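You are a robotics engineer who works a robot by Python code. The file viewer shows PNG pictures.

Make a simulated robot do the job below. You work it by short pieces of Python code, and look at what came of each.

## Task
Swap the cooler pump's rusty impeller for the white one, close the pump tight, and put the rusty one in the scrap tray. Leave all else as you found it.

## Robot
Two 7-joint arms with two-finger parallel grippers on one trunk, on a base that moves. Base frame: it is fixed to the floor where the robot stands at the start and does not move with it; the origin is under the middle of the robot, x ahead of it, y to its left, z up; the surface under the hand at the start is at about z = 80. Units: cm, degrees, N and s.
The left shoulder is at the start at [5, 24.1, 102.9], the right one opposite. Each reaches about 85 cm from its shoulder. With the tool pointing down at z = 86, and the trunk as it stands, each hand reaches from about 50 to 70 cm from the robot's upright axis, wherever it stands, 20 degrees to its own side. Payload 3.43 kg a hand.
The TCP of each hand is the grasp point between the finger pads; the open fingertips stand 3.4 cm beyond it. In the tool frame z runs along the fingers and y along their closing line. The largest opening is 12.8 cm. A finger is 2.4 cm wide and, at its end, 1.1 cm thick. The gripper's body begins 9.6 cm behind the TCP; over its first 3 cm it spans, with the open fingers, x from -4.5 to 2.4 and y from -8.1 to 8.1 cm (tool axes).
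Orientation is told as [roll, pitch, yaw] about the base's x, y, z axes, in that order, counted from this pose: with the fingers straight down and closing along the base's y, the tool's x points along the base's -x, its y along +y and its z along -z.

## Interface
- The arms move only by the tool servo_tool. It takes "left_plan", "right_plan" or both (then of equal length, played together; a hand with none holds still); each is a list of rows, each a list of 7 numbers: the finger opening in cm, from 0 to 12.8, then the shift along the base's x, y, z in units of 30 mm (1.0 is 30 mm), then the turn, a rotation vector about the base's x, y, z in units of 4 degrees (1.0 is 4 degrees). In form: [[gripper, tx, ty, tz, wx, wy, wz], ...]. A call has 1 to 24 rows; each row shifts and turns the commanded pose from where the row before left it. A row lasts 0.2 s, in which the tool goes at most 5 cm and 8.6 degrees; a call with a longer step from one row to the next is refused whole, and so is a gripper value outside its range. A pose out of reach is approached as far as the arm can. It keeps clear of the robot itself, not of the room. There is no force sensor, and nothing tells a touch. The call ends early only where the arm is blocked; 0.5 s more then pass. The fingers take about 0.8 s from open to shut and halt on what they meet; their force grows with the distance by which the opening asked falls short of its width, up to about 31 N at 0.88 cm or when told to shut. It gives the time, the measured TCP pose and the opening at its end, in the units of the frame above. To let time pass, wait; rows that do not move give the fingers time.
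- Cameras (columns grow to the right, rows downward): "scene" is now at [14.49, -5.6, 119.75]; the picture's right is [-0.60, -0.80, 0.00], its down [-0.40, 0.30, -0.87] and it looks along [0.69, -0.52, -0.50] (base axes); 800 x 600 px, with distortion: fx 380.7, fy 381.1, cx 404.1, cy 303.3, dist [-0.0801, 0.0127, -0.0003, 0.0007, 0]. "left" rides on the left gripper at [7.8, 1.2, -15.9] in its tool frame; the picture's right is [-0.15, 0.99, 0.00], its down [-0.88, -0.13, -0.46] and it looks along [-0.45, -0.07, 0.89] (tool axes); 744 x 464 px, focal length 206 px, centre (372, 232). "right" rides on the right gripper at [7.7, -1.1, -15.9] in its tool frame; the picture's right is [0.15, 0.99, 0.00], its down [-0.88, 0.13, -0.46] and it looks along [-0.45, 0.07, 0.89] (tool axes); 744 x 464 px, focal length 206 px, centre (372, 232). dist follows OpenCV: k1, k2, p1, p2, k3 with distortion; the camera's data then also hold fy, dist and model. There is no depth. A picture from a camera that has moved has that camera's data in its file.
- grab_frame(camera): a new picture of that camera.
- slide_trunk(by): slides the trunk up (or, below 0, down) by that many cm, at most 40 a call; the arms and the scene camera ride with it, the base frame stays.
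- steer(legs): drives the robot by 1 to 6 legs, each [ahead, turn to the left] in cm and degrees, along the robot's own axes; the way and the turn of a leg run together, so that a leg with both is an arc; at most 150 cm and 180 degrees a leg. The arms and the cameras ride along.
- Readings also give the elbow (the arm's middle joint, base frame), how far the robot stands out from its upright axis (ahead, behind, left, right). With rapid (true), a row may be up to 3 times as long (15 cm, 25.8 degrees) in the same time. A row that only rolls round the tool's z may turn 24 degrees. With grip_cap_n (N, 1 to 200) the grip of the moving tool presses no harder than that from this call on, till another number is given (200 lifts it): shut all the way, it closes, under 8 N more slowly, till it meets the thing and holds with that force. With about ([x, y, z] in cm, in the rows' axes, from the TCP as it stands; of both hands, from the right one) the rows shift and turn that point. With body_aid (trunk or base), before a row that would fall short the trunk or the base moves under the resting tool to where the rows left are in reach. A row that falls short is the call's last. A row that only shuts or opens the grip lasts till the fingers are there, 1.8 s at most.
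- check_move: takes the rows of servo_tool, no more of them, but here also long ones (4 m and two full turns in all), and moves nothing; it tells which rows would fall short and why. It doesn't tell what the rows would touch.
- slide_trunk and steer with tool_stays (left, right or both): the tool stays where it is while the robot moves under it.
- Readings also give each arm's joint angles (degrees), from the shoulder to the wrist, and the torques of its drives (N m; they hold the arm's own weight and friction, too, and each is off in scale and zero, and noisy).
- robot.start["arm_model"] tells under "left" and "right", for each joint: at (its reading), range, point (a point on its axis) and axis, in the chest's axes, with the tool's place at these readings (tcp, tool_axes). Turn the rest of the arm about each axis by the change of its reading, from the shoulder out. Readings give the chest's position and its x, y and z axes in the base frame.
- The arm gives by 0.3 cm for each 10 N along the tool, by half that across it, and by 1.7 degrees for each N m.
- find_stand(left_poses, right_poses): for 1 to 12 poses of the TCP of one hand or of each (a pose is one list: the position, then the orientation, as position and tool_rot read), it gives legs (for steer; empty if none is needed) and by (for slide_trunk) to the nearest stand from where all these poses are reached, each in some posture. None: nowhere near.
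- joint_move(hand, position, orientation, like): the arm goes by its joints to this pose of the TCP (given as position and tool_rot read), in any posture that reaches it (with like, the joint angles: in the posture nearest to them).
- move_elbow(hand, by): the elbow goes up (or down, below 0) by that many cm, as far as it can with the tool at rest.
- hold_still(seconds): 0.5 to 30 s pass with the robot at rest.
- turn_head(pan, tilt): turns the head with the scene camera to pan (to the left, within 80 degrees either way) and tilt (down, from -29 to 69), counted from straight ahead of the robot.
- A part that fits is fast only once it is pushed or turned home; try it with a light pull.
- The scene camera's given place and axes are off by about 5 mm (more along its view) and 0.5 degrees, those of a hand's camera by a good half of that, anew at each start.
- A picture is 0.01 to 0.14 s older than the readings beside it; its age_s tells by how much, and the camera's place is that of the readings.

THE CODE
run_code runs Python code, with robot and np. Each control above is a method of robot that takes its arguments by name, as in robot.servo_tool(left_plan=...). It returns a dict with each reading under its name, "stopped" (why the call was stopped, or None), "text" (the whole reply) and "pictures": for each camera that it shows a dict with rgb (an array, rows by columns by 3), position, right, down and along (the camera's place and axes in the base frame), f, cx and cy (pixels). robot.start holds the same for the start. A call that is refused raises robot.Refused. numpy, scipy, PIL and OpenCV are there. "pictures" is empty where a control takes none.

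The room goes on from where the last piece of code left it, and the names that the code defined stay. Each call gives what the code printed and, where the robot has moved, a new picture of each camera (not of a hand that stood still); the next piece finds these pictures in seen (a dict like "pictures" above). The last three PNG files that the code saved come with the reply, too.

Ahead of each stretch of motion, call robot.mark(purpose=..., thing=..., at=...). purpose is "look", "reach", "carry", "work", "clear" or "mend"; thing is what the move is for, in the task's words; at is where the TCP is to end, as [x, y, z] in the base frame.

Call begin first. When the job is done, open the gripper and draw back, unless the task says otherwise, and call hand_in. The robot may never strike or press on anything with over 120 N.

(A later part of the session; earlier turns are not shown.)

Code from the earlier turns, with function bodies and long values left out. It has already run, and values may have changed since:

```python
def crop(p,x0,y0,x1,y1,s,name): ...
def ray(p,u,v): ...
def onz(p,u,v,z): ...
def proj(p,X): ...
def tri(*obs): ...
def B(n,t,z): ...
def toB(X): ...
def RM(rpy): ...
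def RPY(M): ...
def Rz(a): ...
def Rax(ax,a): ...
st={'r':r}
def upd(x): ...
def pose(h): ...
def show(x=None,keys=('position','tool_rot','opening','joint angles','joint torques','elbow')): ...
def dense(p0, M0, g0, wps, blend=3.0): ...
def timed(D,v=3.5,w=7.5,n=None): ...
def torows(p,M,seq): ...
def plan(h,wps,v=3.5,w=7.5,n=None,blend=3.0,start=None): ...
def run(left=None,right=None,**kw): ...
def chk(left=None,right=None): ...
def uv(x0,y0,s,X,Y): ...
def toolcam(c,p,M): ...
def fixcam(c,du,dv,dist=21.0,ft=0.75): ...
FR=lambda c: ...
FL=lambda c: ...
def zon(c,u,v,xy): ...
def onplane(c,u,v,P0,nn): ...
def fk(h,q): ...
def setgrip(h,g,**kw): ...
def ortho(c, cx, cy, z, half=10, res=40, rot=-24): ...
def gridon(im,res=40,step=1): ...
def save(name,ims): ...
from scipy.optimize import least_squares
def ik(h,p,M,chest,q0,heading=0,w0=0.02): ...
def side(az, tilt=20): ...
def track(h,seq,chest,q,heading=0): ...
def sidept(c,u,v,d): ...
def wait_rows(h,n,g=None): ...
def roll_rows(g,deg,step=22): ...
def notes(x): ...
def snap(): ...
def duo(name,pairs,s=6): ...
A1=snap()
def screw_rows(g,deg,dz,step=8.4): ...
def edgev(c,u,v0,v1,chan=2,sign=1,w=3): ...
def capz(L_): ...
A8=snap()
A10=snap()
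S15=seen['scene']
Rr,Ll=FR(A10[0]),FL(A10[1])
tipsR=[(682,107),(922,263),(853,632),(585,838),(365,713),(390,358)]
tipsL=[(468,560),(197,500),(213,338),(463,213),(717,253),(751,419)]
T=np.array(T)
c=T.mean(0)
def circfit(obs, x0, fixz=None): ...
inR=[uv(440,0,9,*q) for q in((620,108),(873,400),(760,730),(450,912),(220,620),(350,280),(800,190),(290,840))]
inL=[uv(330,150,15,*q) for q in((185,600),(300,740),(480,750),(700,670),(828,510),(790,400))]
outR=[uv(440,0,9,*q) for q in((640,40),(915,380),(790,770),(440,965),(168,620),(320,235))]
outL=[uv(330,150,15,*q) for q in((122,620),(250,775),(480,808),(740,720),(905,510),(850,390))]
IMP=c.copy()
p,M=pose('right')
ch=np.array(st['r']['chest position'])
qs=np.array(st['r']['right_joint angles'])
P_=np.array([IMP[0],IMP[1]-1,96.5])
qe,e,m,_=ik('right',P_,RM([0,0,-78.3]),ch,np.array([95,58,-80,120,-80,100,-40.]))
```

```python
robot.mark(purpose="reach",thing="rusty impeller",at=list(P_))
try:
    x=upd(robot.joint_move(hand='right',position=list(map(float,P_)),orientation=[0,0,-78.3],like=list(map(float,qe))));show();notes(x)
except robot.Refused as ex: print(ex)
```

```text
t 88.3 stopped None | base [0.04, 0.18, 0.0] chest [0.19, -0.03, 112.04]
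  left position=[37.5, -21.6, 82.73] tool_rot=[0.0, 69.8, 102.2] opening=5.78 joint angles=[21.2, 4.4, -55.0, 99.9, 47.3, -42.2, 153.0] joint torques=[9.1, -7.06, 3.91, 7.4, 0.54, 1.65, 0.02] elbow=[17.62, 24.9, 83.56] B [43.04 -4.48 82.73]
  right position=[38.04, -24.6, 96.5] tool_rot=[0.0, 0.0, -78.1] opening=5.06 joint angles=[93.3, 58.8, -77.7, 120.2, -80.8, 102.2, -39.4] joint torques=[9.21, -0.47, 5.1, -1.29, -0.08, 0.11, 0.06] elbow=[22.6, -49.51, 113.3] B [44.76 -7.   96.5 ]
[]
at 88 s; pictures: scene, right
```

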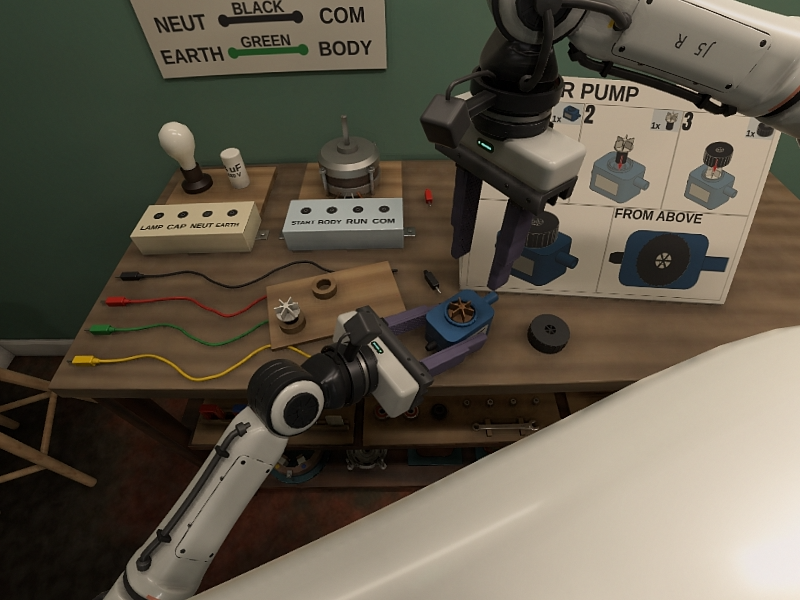

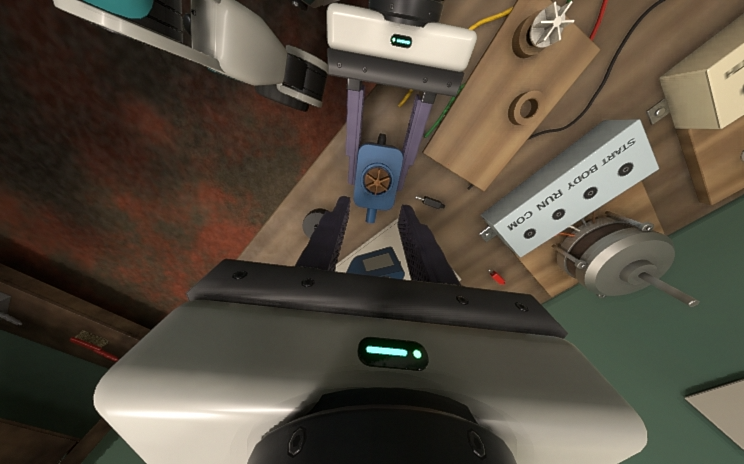

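```python
A12=snap()
print(onz(FR(A12[0]),377.5,180,86.4))
tg=np.array([37.95,-23.55,90.2])
robot.mark(purpose="reach",thing="rusty impeller",at=list(tg))
x=run(right=plan('right',[(tg,RM([0,0,-78.3]),4.2)],v=2.0));show()
A13=snap();crop(A13[0],335,165,415,245,12,'a.png');crop(A13[1],315,125,415,225,10,'b.png');crop(A12[0],495,0,595,140,8,'c.png')
```

```text
[ 37.95 -23.19  86.4 ]
t 90.4 stopped None | base [0.04, 0.18, 0.0] chest [0.18, -0.04, 112.04]
  left position=[37.49, -21.62, 82.73] tool_rot=[0.0, 69.8, 102.2] opening=5.78 joint angles=[21.1, 4.4, -55.0, 99.9, 47.3, -42.2, 153.0] joint torques=[9.12, -6.68, 3.99, 7.68, 0.58, 1.67, 0.02] elbow=[17.62, 24.9, 83.56] B [43.04 -4.5  82.73]
  right position=[38.02, -23.68, 90.21] tool_rot=[0.1, -0.3, -78.5] opening=4.18 joint angles=[85.8, 58.5, -81.5, 122.7, -89.4, 95.5, -37.5] joint torques=[10.06, 0.55, 5.08, -0.36, -0.04, 0.05, 0.11] elbow=[22.98, -49.32, 110.98] B [44.36 -6.17 90.21]
at 90 s; pictures: scene, right, a.png, b.png, c.png
```

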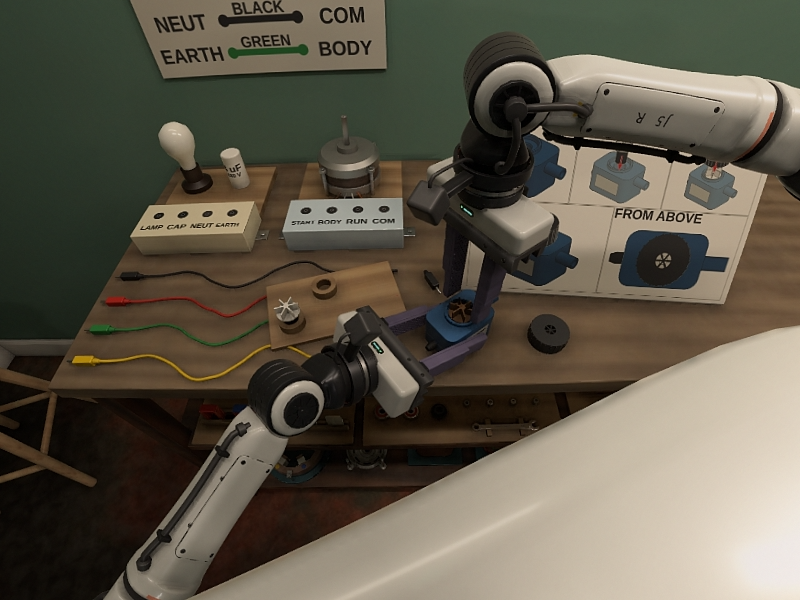

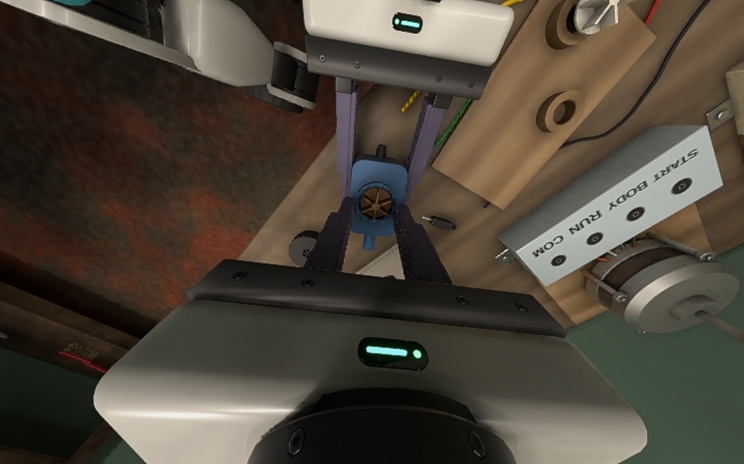

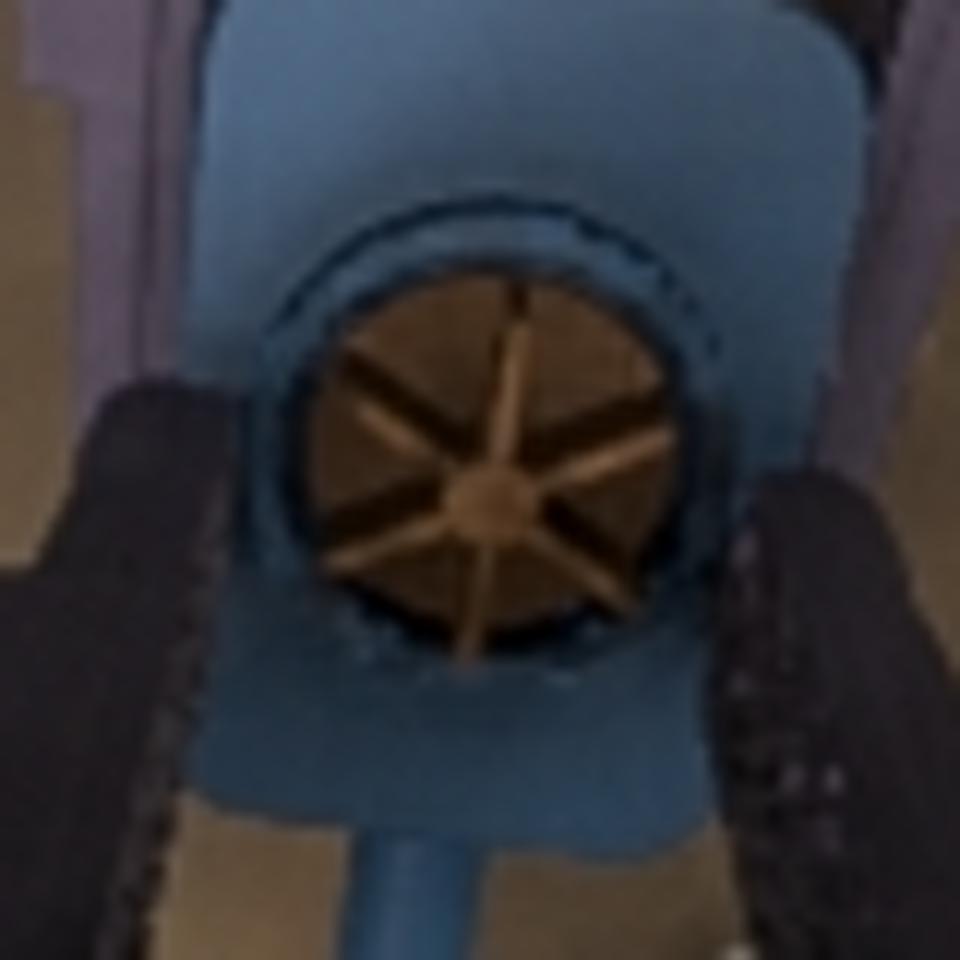

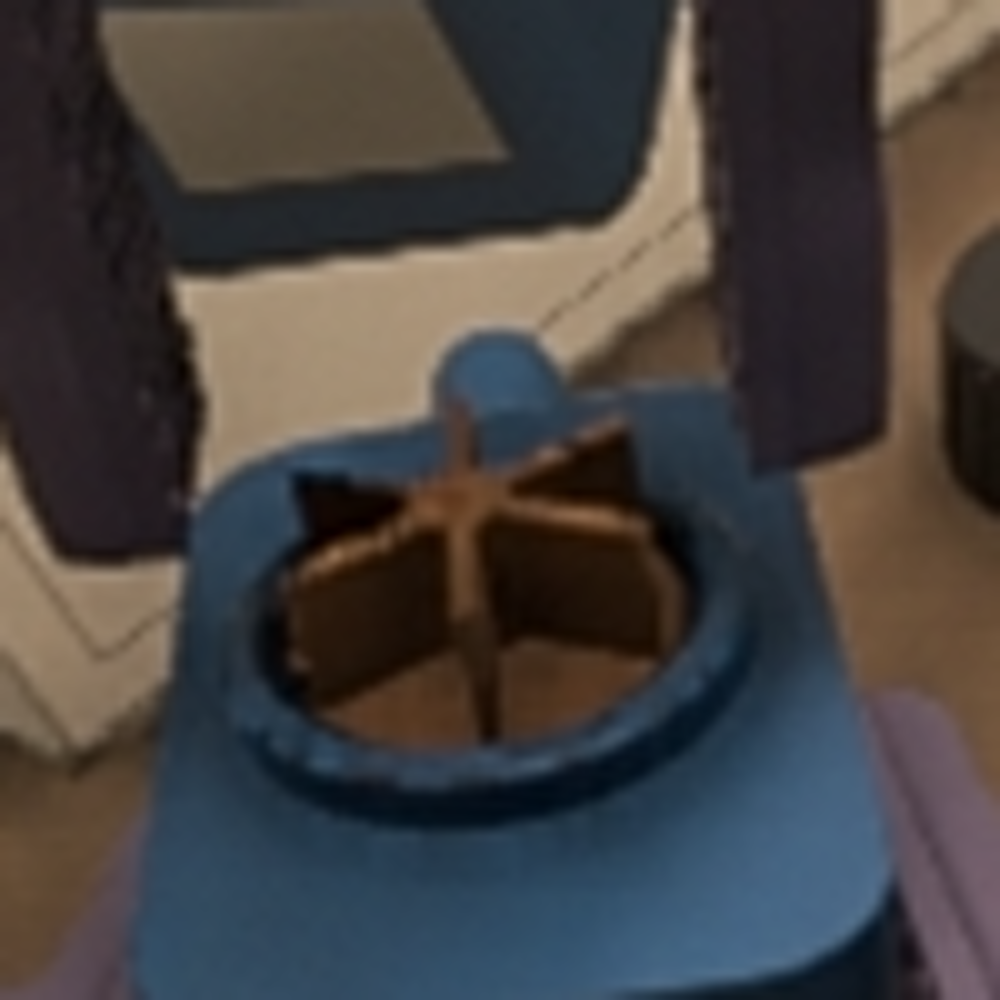

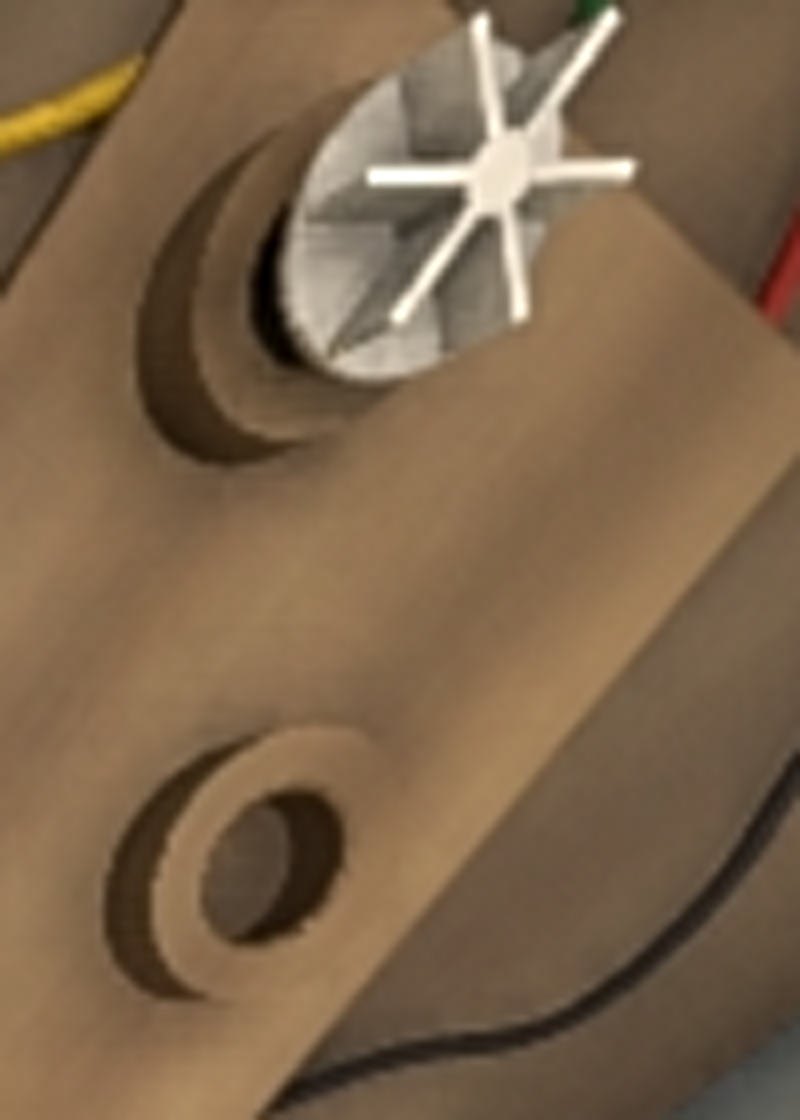

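```python
def hexfit(obs,x0,R=None):
    # obs: list of (cam,[6 tips or None]) in order of falling angle; unknown centre xyz, phase (and R)
    def model(v):
        R_=R or v[4];a=np.radians(v[3]-60*np.arange(6));return np.c_[v[0]+R_*np.cos(a),v[1]+R_*np.sin(a),np.full(6,v[2])]
    def f(v):
        o=[]
        for c_,qs in obs:
            pr=proj(c_,model(v))
            for q in qs: o.extend((pr-q)[np.linalg.norm(pr-q,axis=1).argmin()])
        return o
    s=least_squares(f,list(x0)+([] if R else [1.63]));return s.x,np.abs(s.fun).max()
tp=[uv(335,165,12,*q) for q in((518,320),(674,432),(636,614),(465,670),(324,568),(356,407))]
p,M=pose('right')
print(p,hexfit([(FR(A13[0]),tp)],[38,-23.5,86.4,101],1.63))
for z in(86.3,86.5): X=onz(FR(A13[0]),*uv(335,165,12,490,502),z);print(z,X,M.T@(X-p))
Cw=np.array([38.03,-23.67,0])
for q in((150,562),(790,468)): print(sidept(FL(A13[1]),*uv(315,125,10,*q),-1.1))
print(onz(FL(A13[1]),*uv(315,125,10,462,500),86.32))
ringobs=[(FR(A8[0]),[uv(510,20,10,*q) for q in((530,198),(607,290),(560,430),(430,503),(345,400),(400,270))]),
 (FR(A1[0]),[uv(150,150,8,*q) for q in((240,197),(330,245),(358,310),(300,350),(215,310),(192,245))]),
 (FR(A12[0]),[uv(495,0,8,*q) for q in((295,790),(343,845),(305,918),(240,943),(202,890),(235,820))])]
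RING=circfit(ringobs,[51.5,-8.2,1.0,82.5]);print('ring',RING)
wobs=[(FR(A1[0]),[uv(150,150,8,*q) for q in((117,728),(248,773),(303,873),(229,918),(104,880),(48,780))]),
 (FR(A12[0]),[uv(495,0,8,*q) for q in((480,14),(617,10),(636,170),(521,322),(395,322),(366,177))])]
WH=hexfit(wobs,[48.5,-2.3,85.5,88]);print('white',WH)
```

```text
[ 38.02 -23.68  90.21] (array([ 38.18, -23.76,  85.56, 102.21]), np.float64(0.9066616446868636))
86.3 [ 38.02 -23.49  86.3 ] [0.2  0.03 3.91]
86.5 [ 37.99 -23.43  86.5 ] [0.27 0.02 3.71]
(np.float64(2.35), np.float64(86.9))
(np.float64(-2.47), np.float64(86.9))
[ 38.1  -23.72  86.32]
ring (array([52.84, -9.13,  1.03, 82.48]), np.float64(0.12033413107794355))
white (array([48.96, -3.1 , 85.32, 81.21,  1.6 ]), np.float64(0.3811161362986013))
at 90 s; pictures: none, as the robot has not moved
```

```python
tg=np.array([38.03,-23.55,88.7])
robot.mark(purpose="reach",thing="rusty impeller",at=list(tg))
x=run(right=plan('right',[(tg,RM([0,0,-78.2]),3.8)],v=0.7));show()
setgrip('right',0,grip_cap_n=16);show()
A14=snap();crop(A14[0],335,165,415,245,12,'a.png');crop(A14[1],315,125,415,225,10,'b.png')
```

```text
t 91.4 stopped None | base [0.04, 0.18, 0.0] chest [0.05, -0.01, 112.27]
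  left position=[37.44, -21.59, 82.69] tool_rot=[-0.1, 70.0, 101.9] opening=5.78 joint angles=[21.1, 4.6, -55.3, 99.6, 47.8, -41.6, 152.5] joint torques=[9.68, -6.62, 3.88, 7.85, 0.83, 1.87, 0.07] elbow=[17.63, 24.94, 83.68] B [42.98 -4.5  82.69]
  right position=[38.05, -23.5, 89.06] tool_rot=[-0.1, 0.3, -78.5] opening=3.81 joint angles=[85.4, 58.6, -83.9, 122.4, -90.6, 92.9, -37.9] joint torques=[6.64, 0.03, 3.14, -0.24, -0.32, -0.34, 0.18] elbow=[23.02, -49.61, 110.9] B [44.32 -5.99 89.06]
t 92.4 stopped None | base [0.04, 0.18, 0.0] chest [0.05, -0.02, 112.25]
  left position=[37.44, -21.59, 82.69] tool_rot=[-0.2, 69.9, 101.8] opening=5.78 joint angles=[21.2, 4.6, -55.3, 99.6, 47.7, -41.6, 152.6] joint torques=[10.16, -7.22, 4.59, 8.55, 0.82, 2.1, 0.09] elbow=[17.63, 24.94, 83.68] B [42.98 -4.5  82.69]
  right position=[38.02, -23.47, 89.05] tool_rot=[0.0, 0.1, -78.2] opening=2.85 joint angles=[85.4, 58.5, -83.9, 122.6, -90.8, 93.1, -37.9] joint torques=[7.47, 0.32, 3.39, -0.29, -0.18, -0.29, 0.08] elbow=[22.93, -49.52, 111.01] B [44.28 -5.98 89.05]
at 92 s; pictures: scene, right, a.png, b.png
```

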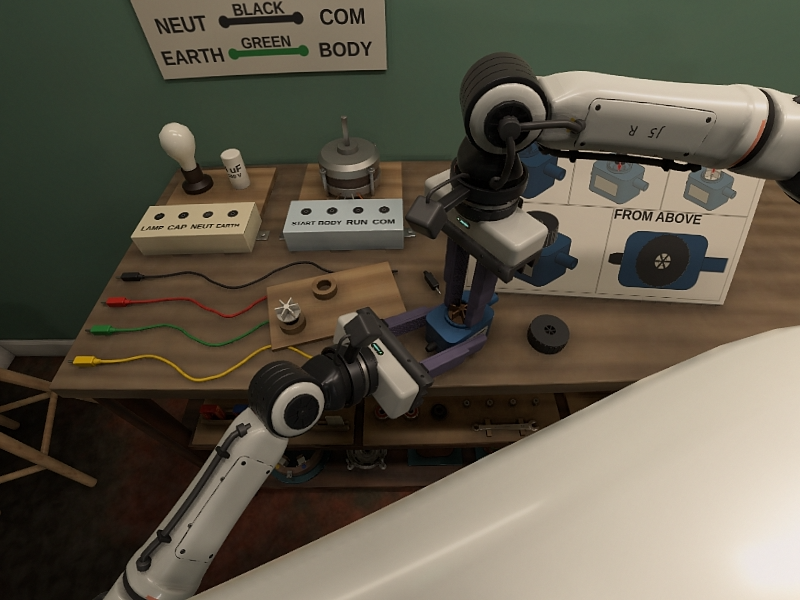

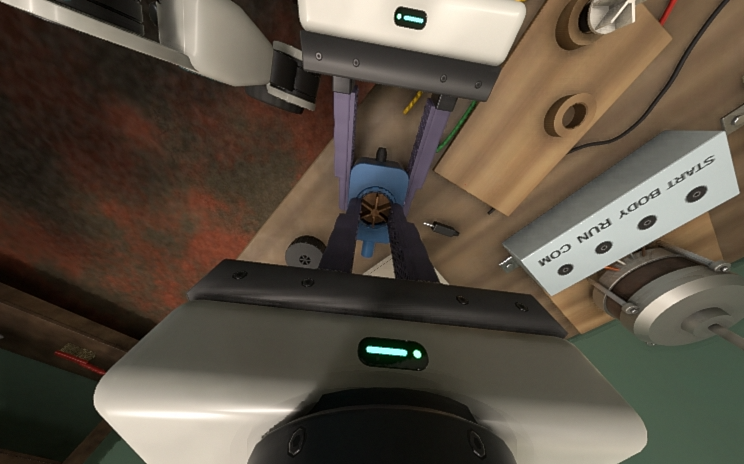

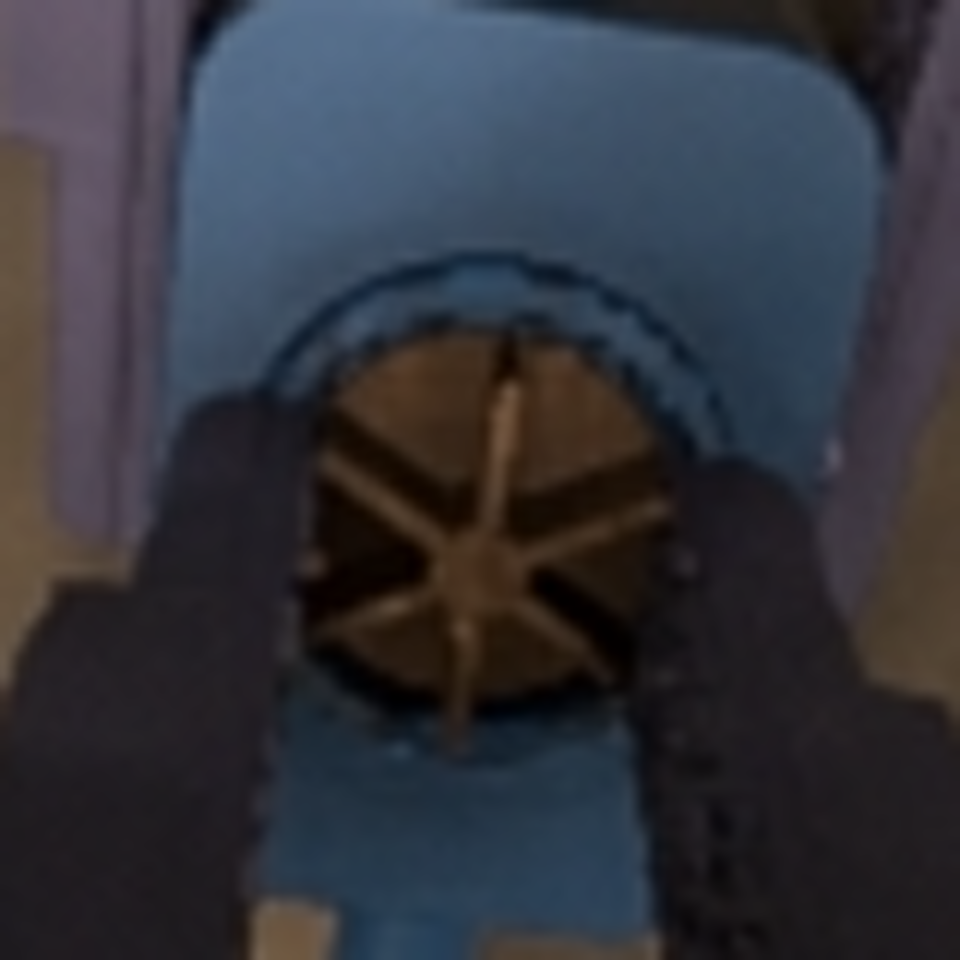

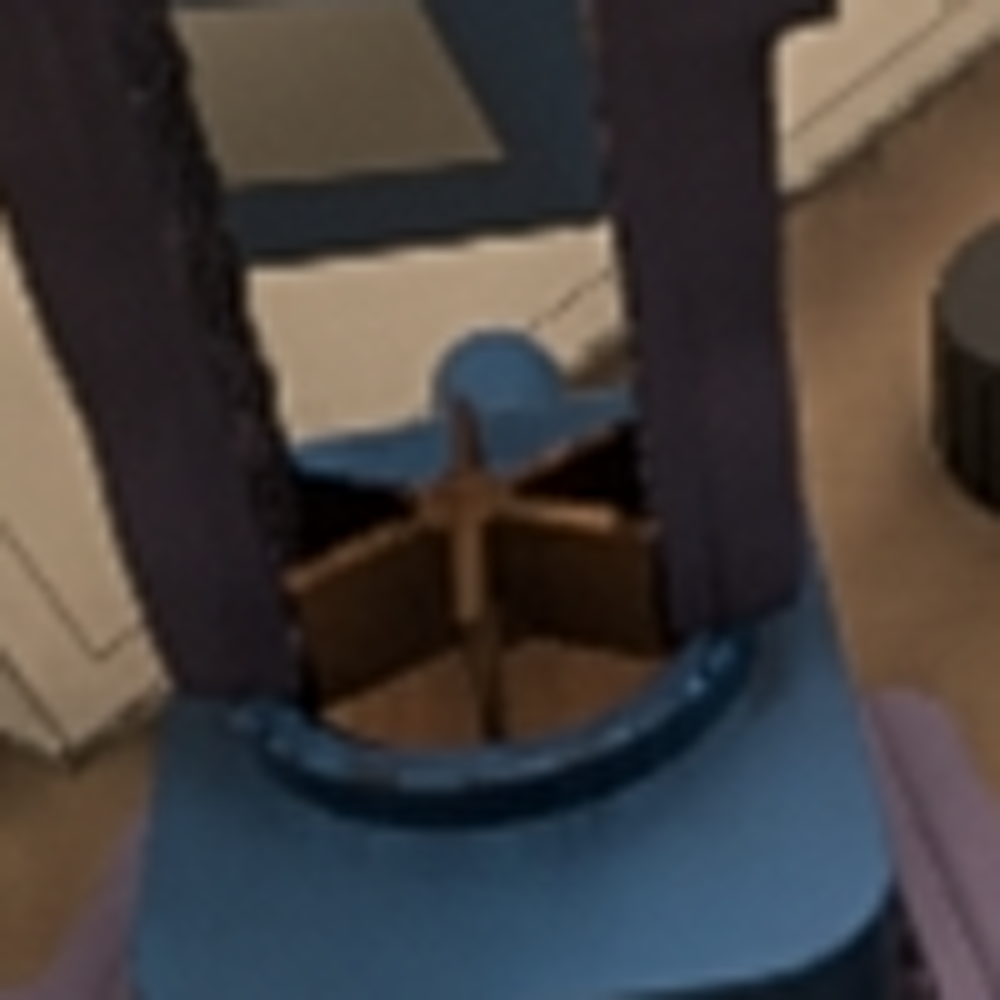

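```python
PUMP=pose('right')[0].copy()
robot.mark(purpose="work",thing="rusty impeller (pull it out)",at=list(PUMP+[0,0,1.5]))
x=run(right=[[0,0,0,a/3,0,0,0] for a in(0.25,0.35,0.4,0.45,0.4)]);show()
A15=snap();duo('a.png',[A14,A15])
```

```text
t 93.7 stopped None | base [0.04, 0.18, 0.0] chest [0.09, -0.03, 112.25]
  left position=[37.5, -21.62, 82.77] tool_rot=[0.0, 69.9, 102.2] opening=5.78 joint angles=[21.2, 4.5, -55.2, 99.7, 47.5, -41.8, 152.9] joint torques=[8.88, -6.2, 3.97, 7.51, 0.65, 1.61, -0.02] elbow=[17.28, 24.86, 83.73] B [43.05 -4.5  82.77]
  right position=[38.05, -23.55, 90.54] tool_rot=[0.0, 0.0, -78.1] opening=2.83 joint angles=[86.9, 58.4, -82.5, 122.4, -88.7, 94.9, -38.0] joint torques=[10.23, -0.01, 5.51, -0.57, 0.08, 0.14, 0.09] elbow=[23.15, -49.45, 111.55] B [44.34 -6.04 90.54]
at 94 s; pictures: scene, right, a.png
```

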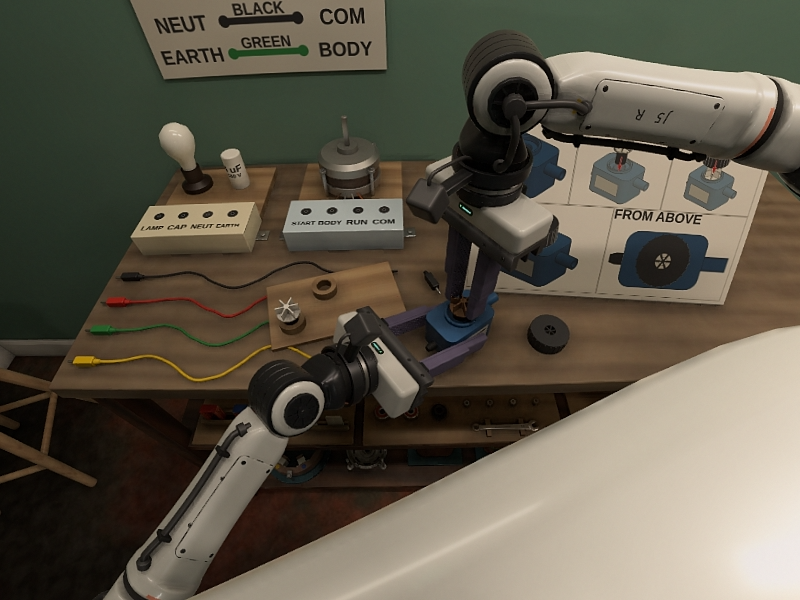

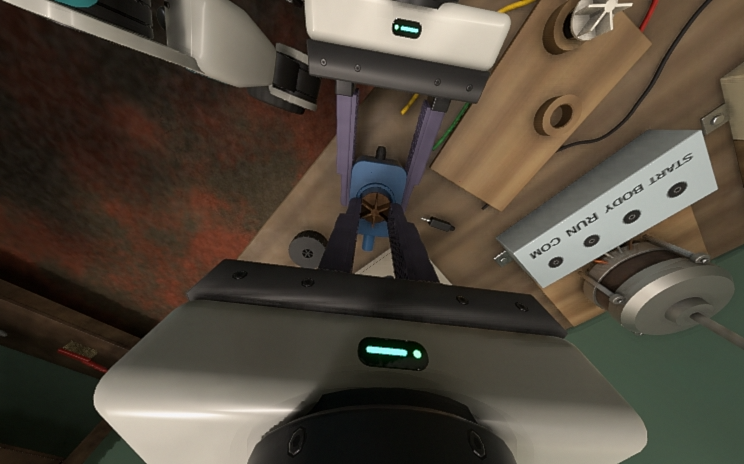

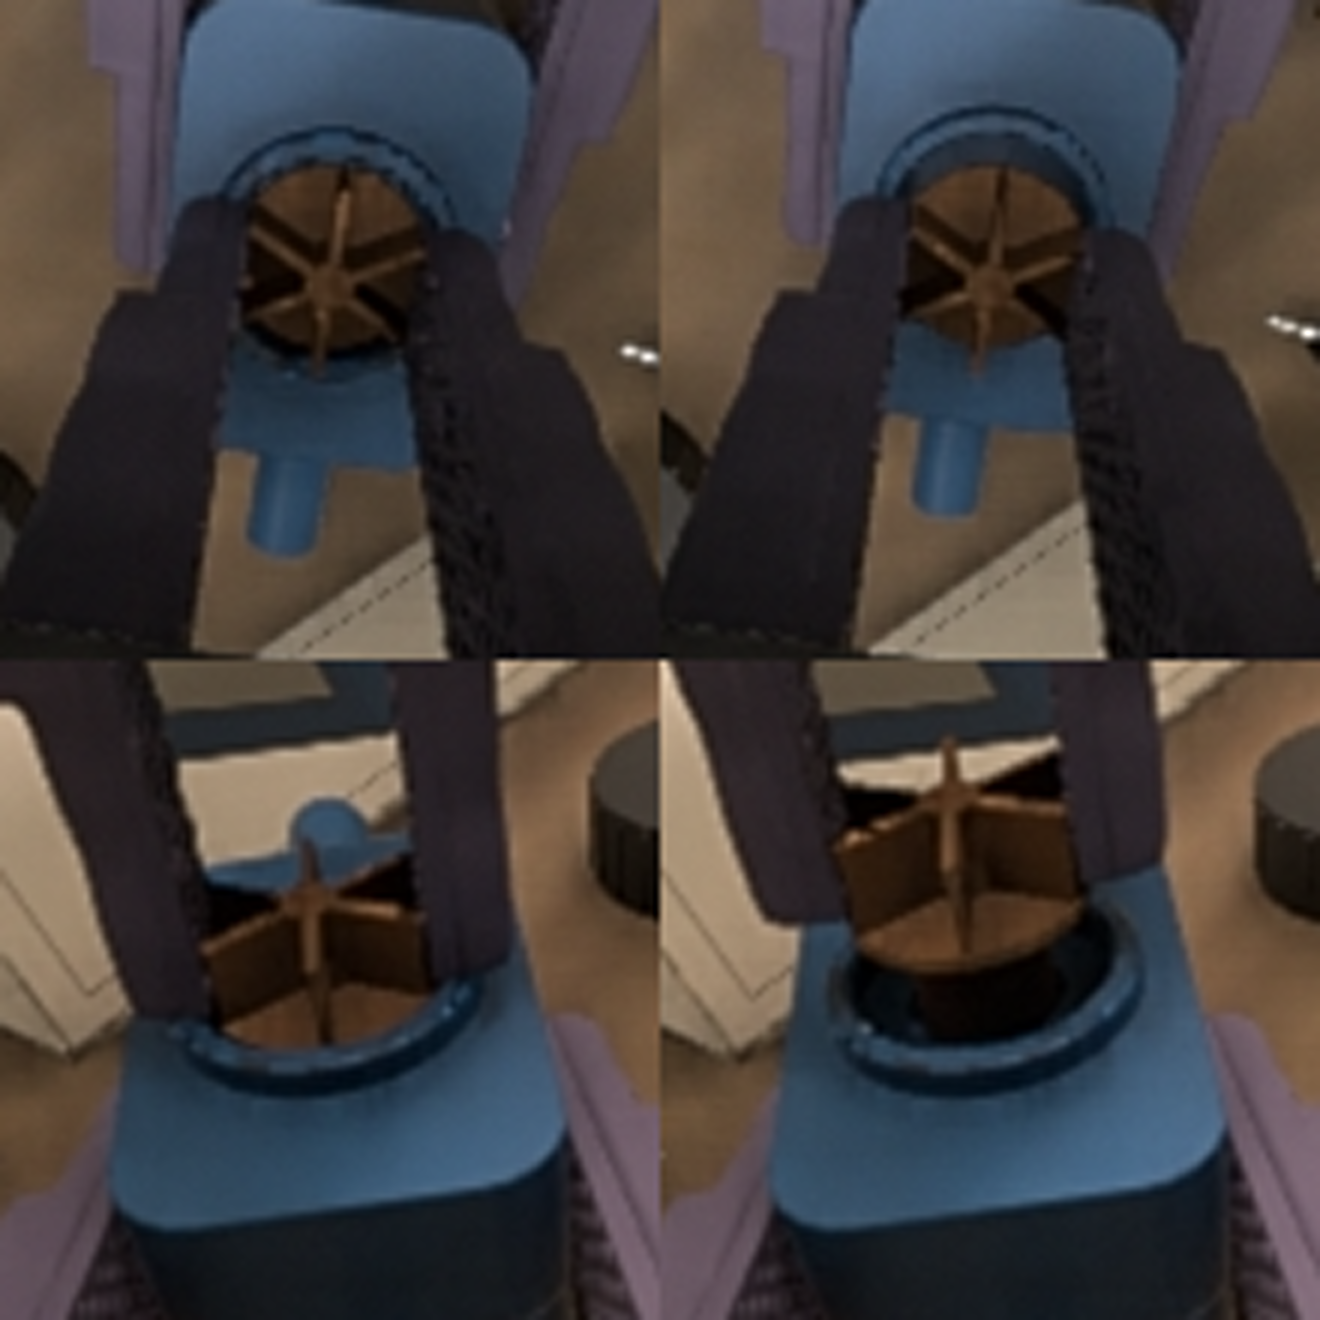

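```python
p,M=pose('right')
robot.mark(purpose="work",thing="rusty impeller (pull it out)",at=list(p+[0,0,3.8]))
x=run(right=plan('right',[(p+[0,0,3.8],None,None)],v=0.9));show()
A16=snap();crop(A16[0],335,165,415,245,12,'a.png');crop(A16[1],305,85,425,225,8,'b.png')
```

```text
t 95.6 stopped None | base [0.04, 0.18, 0.0] chest [0.09, -0.04, 112.25]
  left position=[37.5, -21.61, 82.74] tool_rot=[0.2, 69.8, 102.3] opening=5.78 joint angles=[21.2, 4.5, -55.2, 99.7, 47.5, -41.9, 152.9] joint torques=[9.11, -6.57, 3.89, 7.46, 0.65, 1.62, -0.01] elbow=[17.28, 24.86, 83.73] B [43.05 -4.49 82.74]
  right position=[37.9, -23.45, 94.34] tool_rot=[0.0, 0.0, -78.1] opening=2.83 joint angles=[90.8, 57.7, -79.3, 121.4, -83.5, 99.4, -37.5] joint torques=[10.28, 0.14, 5.52, -0.47, 0.08, 0.12, 0.12] elbow=[23.35, -48.9, 113.0] B [44.16 -6.01 94.34]
at 96 s; pictures: scene, right, a.png, b.png
```

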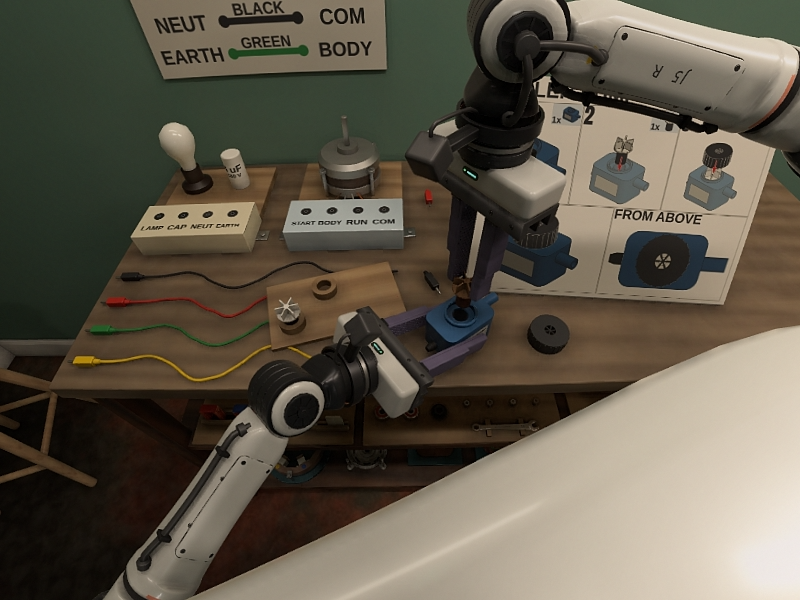

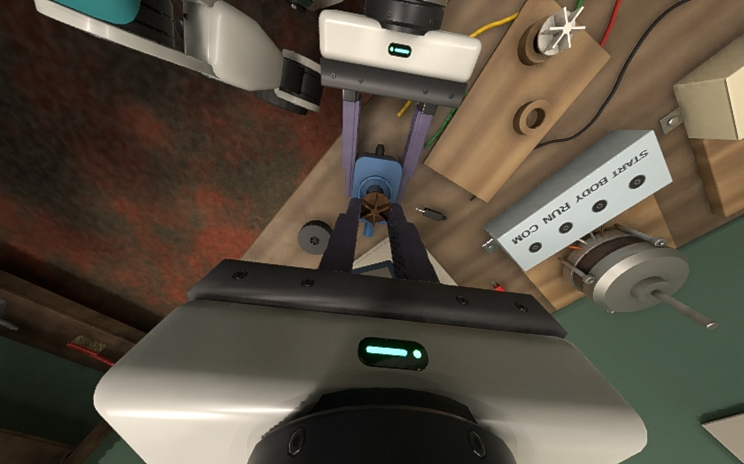

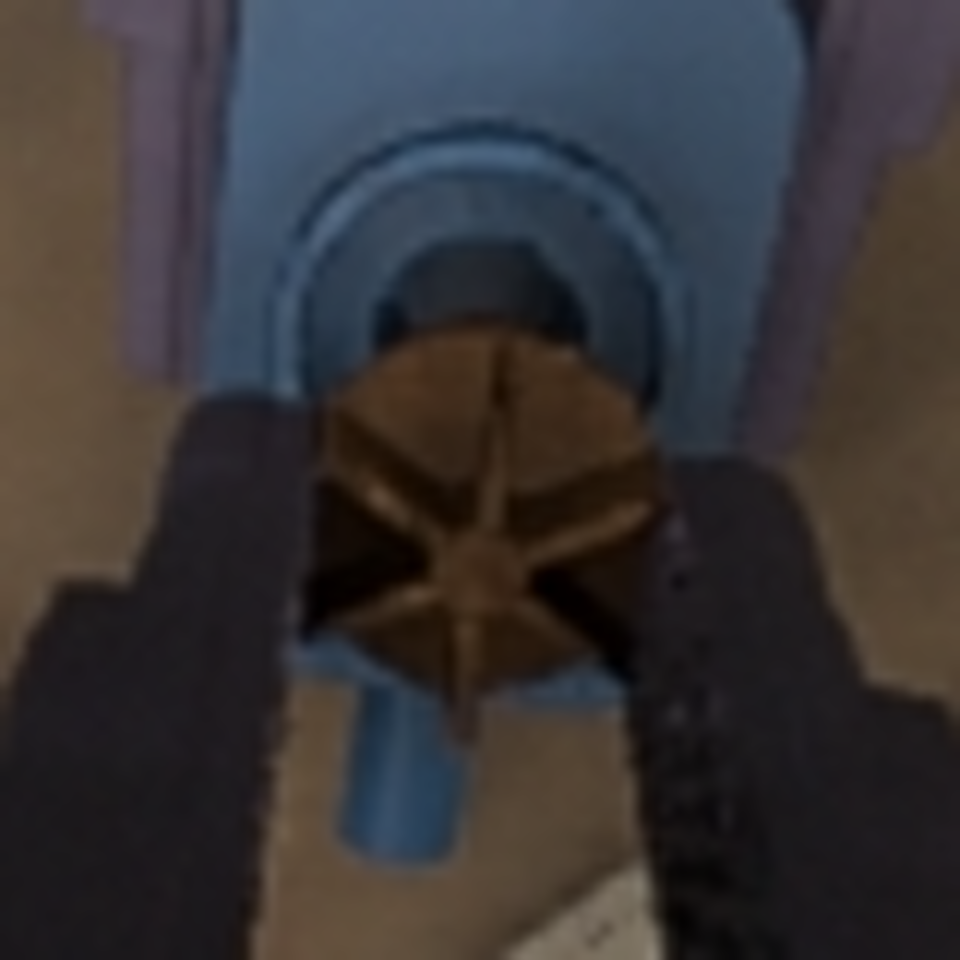

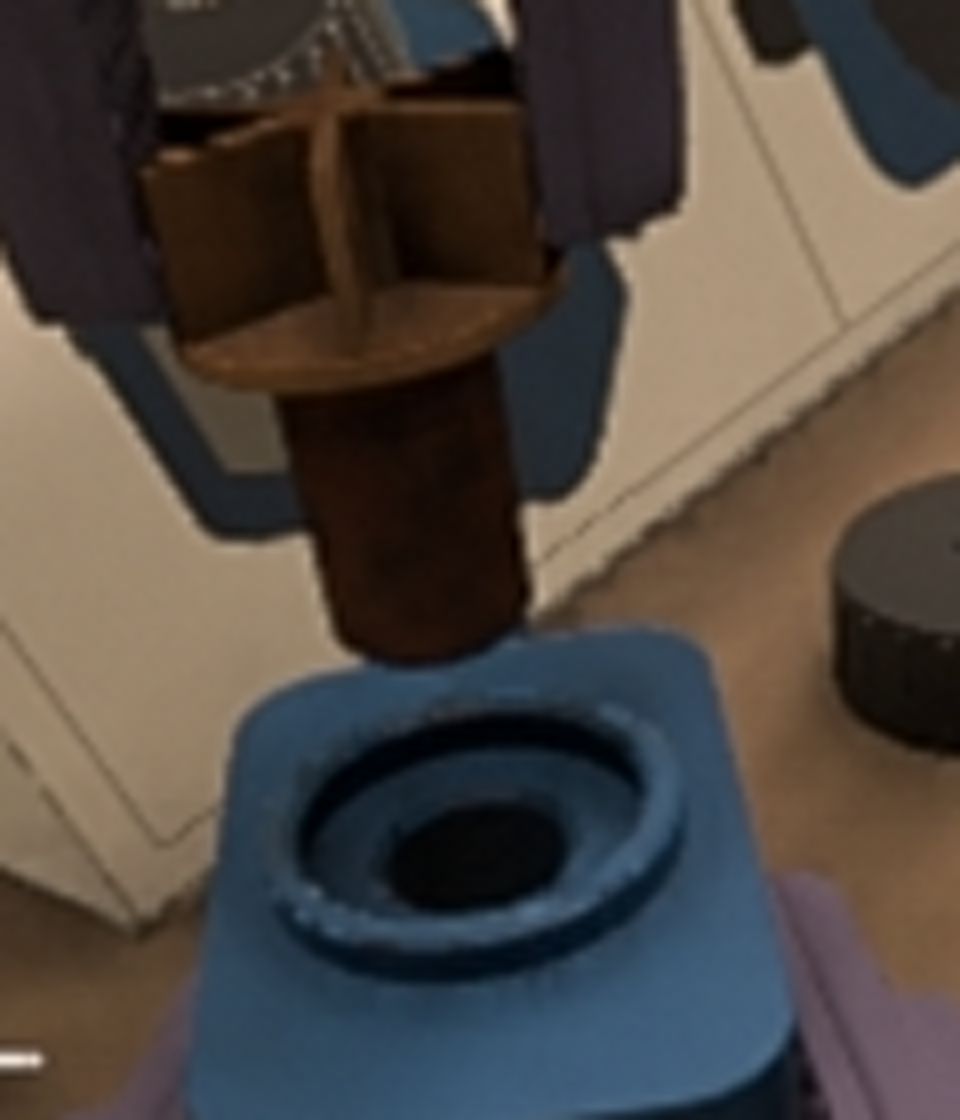

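```python
S16=seen['scene'];crop(S16,440,265,490,330,16,'a.png')
p,M=pose('right')
Ll=FL(A16[1]);Rr=FR(A16[0])
top=tri((Ll,*uv(305,85,8,333,105)),(Rr,*uv(335,165,12,480,574)));print('top',top,M.T@(top[0]-p))
Cw=top[0]*[1,1,0]
for nm,q,d in(('disc near bottom',(385,390),-1.63),('disc L',(178,350),0),('disc R',(566,275),0),('rotor upper L',(279,400),0),('rotor upper R',(497,355),0),('rotor low L',(330,625),0),('rotor low R',(529,590),0),('rotor bottom near',(440,665),-0.85)):
    print(nm,sidept(Ll,*uv(305,85,8,*q),d))
well=[uv(305,85,8,*q) for q in((388,870),(420,820),(490,800),(550,815),(567,850),(520,900),(440,908))]
print('well',circfit([(Ll,well)],[38,-23.6,1,84.5],84.5))
```

```text
top (array([ 38.06, -23.57,  91.68]), [0.0, 0.0]) [-0.15  0.13  2.66]
disc near bottom (np.float64(-0.12), np.float64(90.2))
disc L (np.float64(1.66), np.float64(90.15))
disc R (np.float64(-1.61), np.float64(90.23))
rotor upper L (np.float64(0.94), np.float64(89.62))
rotor upper R (np.float64(-0.96), np.float64(89.7))
rotor low L (np.float64(0.98), np.float64(87.52))
rotor low R (np.float64(-0.93), np.float64(87.57))
rotor bottom near (np.float64(-0.05), np.float64(87.43))
well (array([ 38.16, -23.81,   0.98]), np.float64(0.02870926949154584))
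at 96 s; pictures: a.png
```

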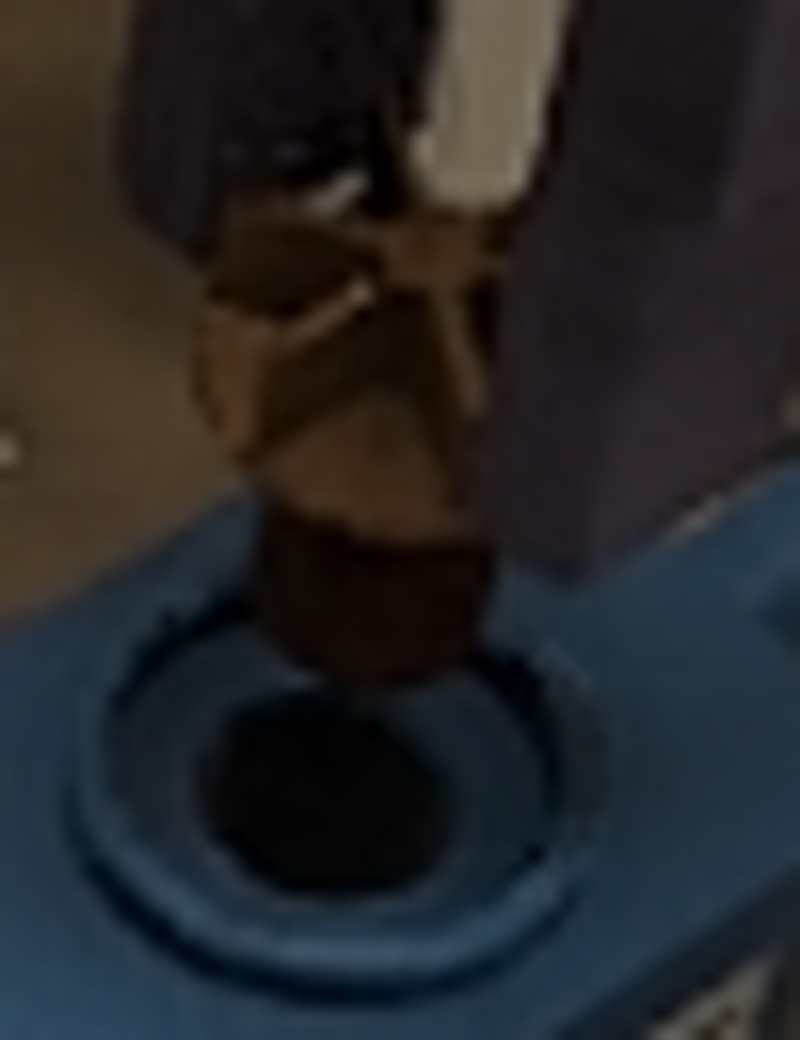

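```python
tg=np.array([52.84-0.08,-9.13+0.05,90.1])
rr=plan('right',[([tg[0],tg[1],94.0],None,None),(tg,None,None)],v=3.0,blend=2.5);chk(right=rr)
robot.mark(purpose="carry",thing="rusty impeller (to the empty ring)",at=list(tg))
x=run(right=rr);show();notes(x)
A17=snap();S17=robot.grab_frame(camera='scene')['pictures']['scene']
crop(A17[0],345,165,405,235,14,'a.png');crop(A17[1],0,260,200,440,5,'b.png');crop(S17,295,245,355,310,15,'c.png')
```

```text
every row is in reach
t 98.0 stopped None | base [0.04, 0.18, 0.0] chest [0.09, -0.03, 112.25]
  left position=[37.49, -21.61, 82.75] tool_rot=[0.2, 69.8, 102.3] opening=5.78 joint angles=[21.2, 4.5, -55.2, 99.7, 47.5, -41.8, 152.9] joint torques=[9.17, -6.26, 3.89, 7.41, 0.58, 1.61, 0.03] elbow=[17.28, 24.86, 83.73] B [43.04 -4.49 82.75]
  right position=[52.91, -9.0, 90.13] tool_rot=[0.0, 0.0, -78.1] opening=2.83 joint angles=[88.1, 20.3, -84.3, 77.5, -92.7, 94.5, -44.9] joint torques=[14.87, 0.1, 5.82, 0.51, 0.04, -0.01, 0.08] elbow=[34.99, -32.81, 111.18] B [52.   13.3  90.13]
["right joints allow a turn about the tool's z of: [220.0, -120.0]"]
at 98 s; pictures: scene, right, a.png, b.png, c.png
```

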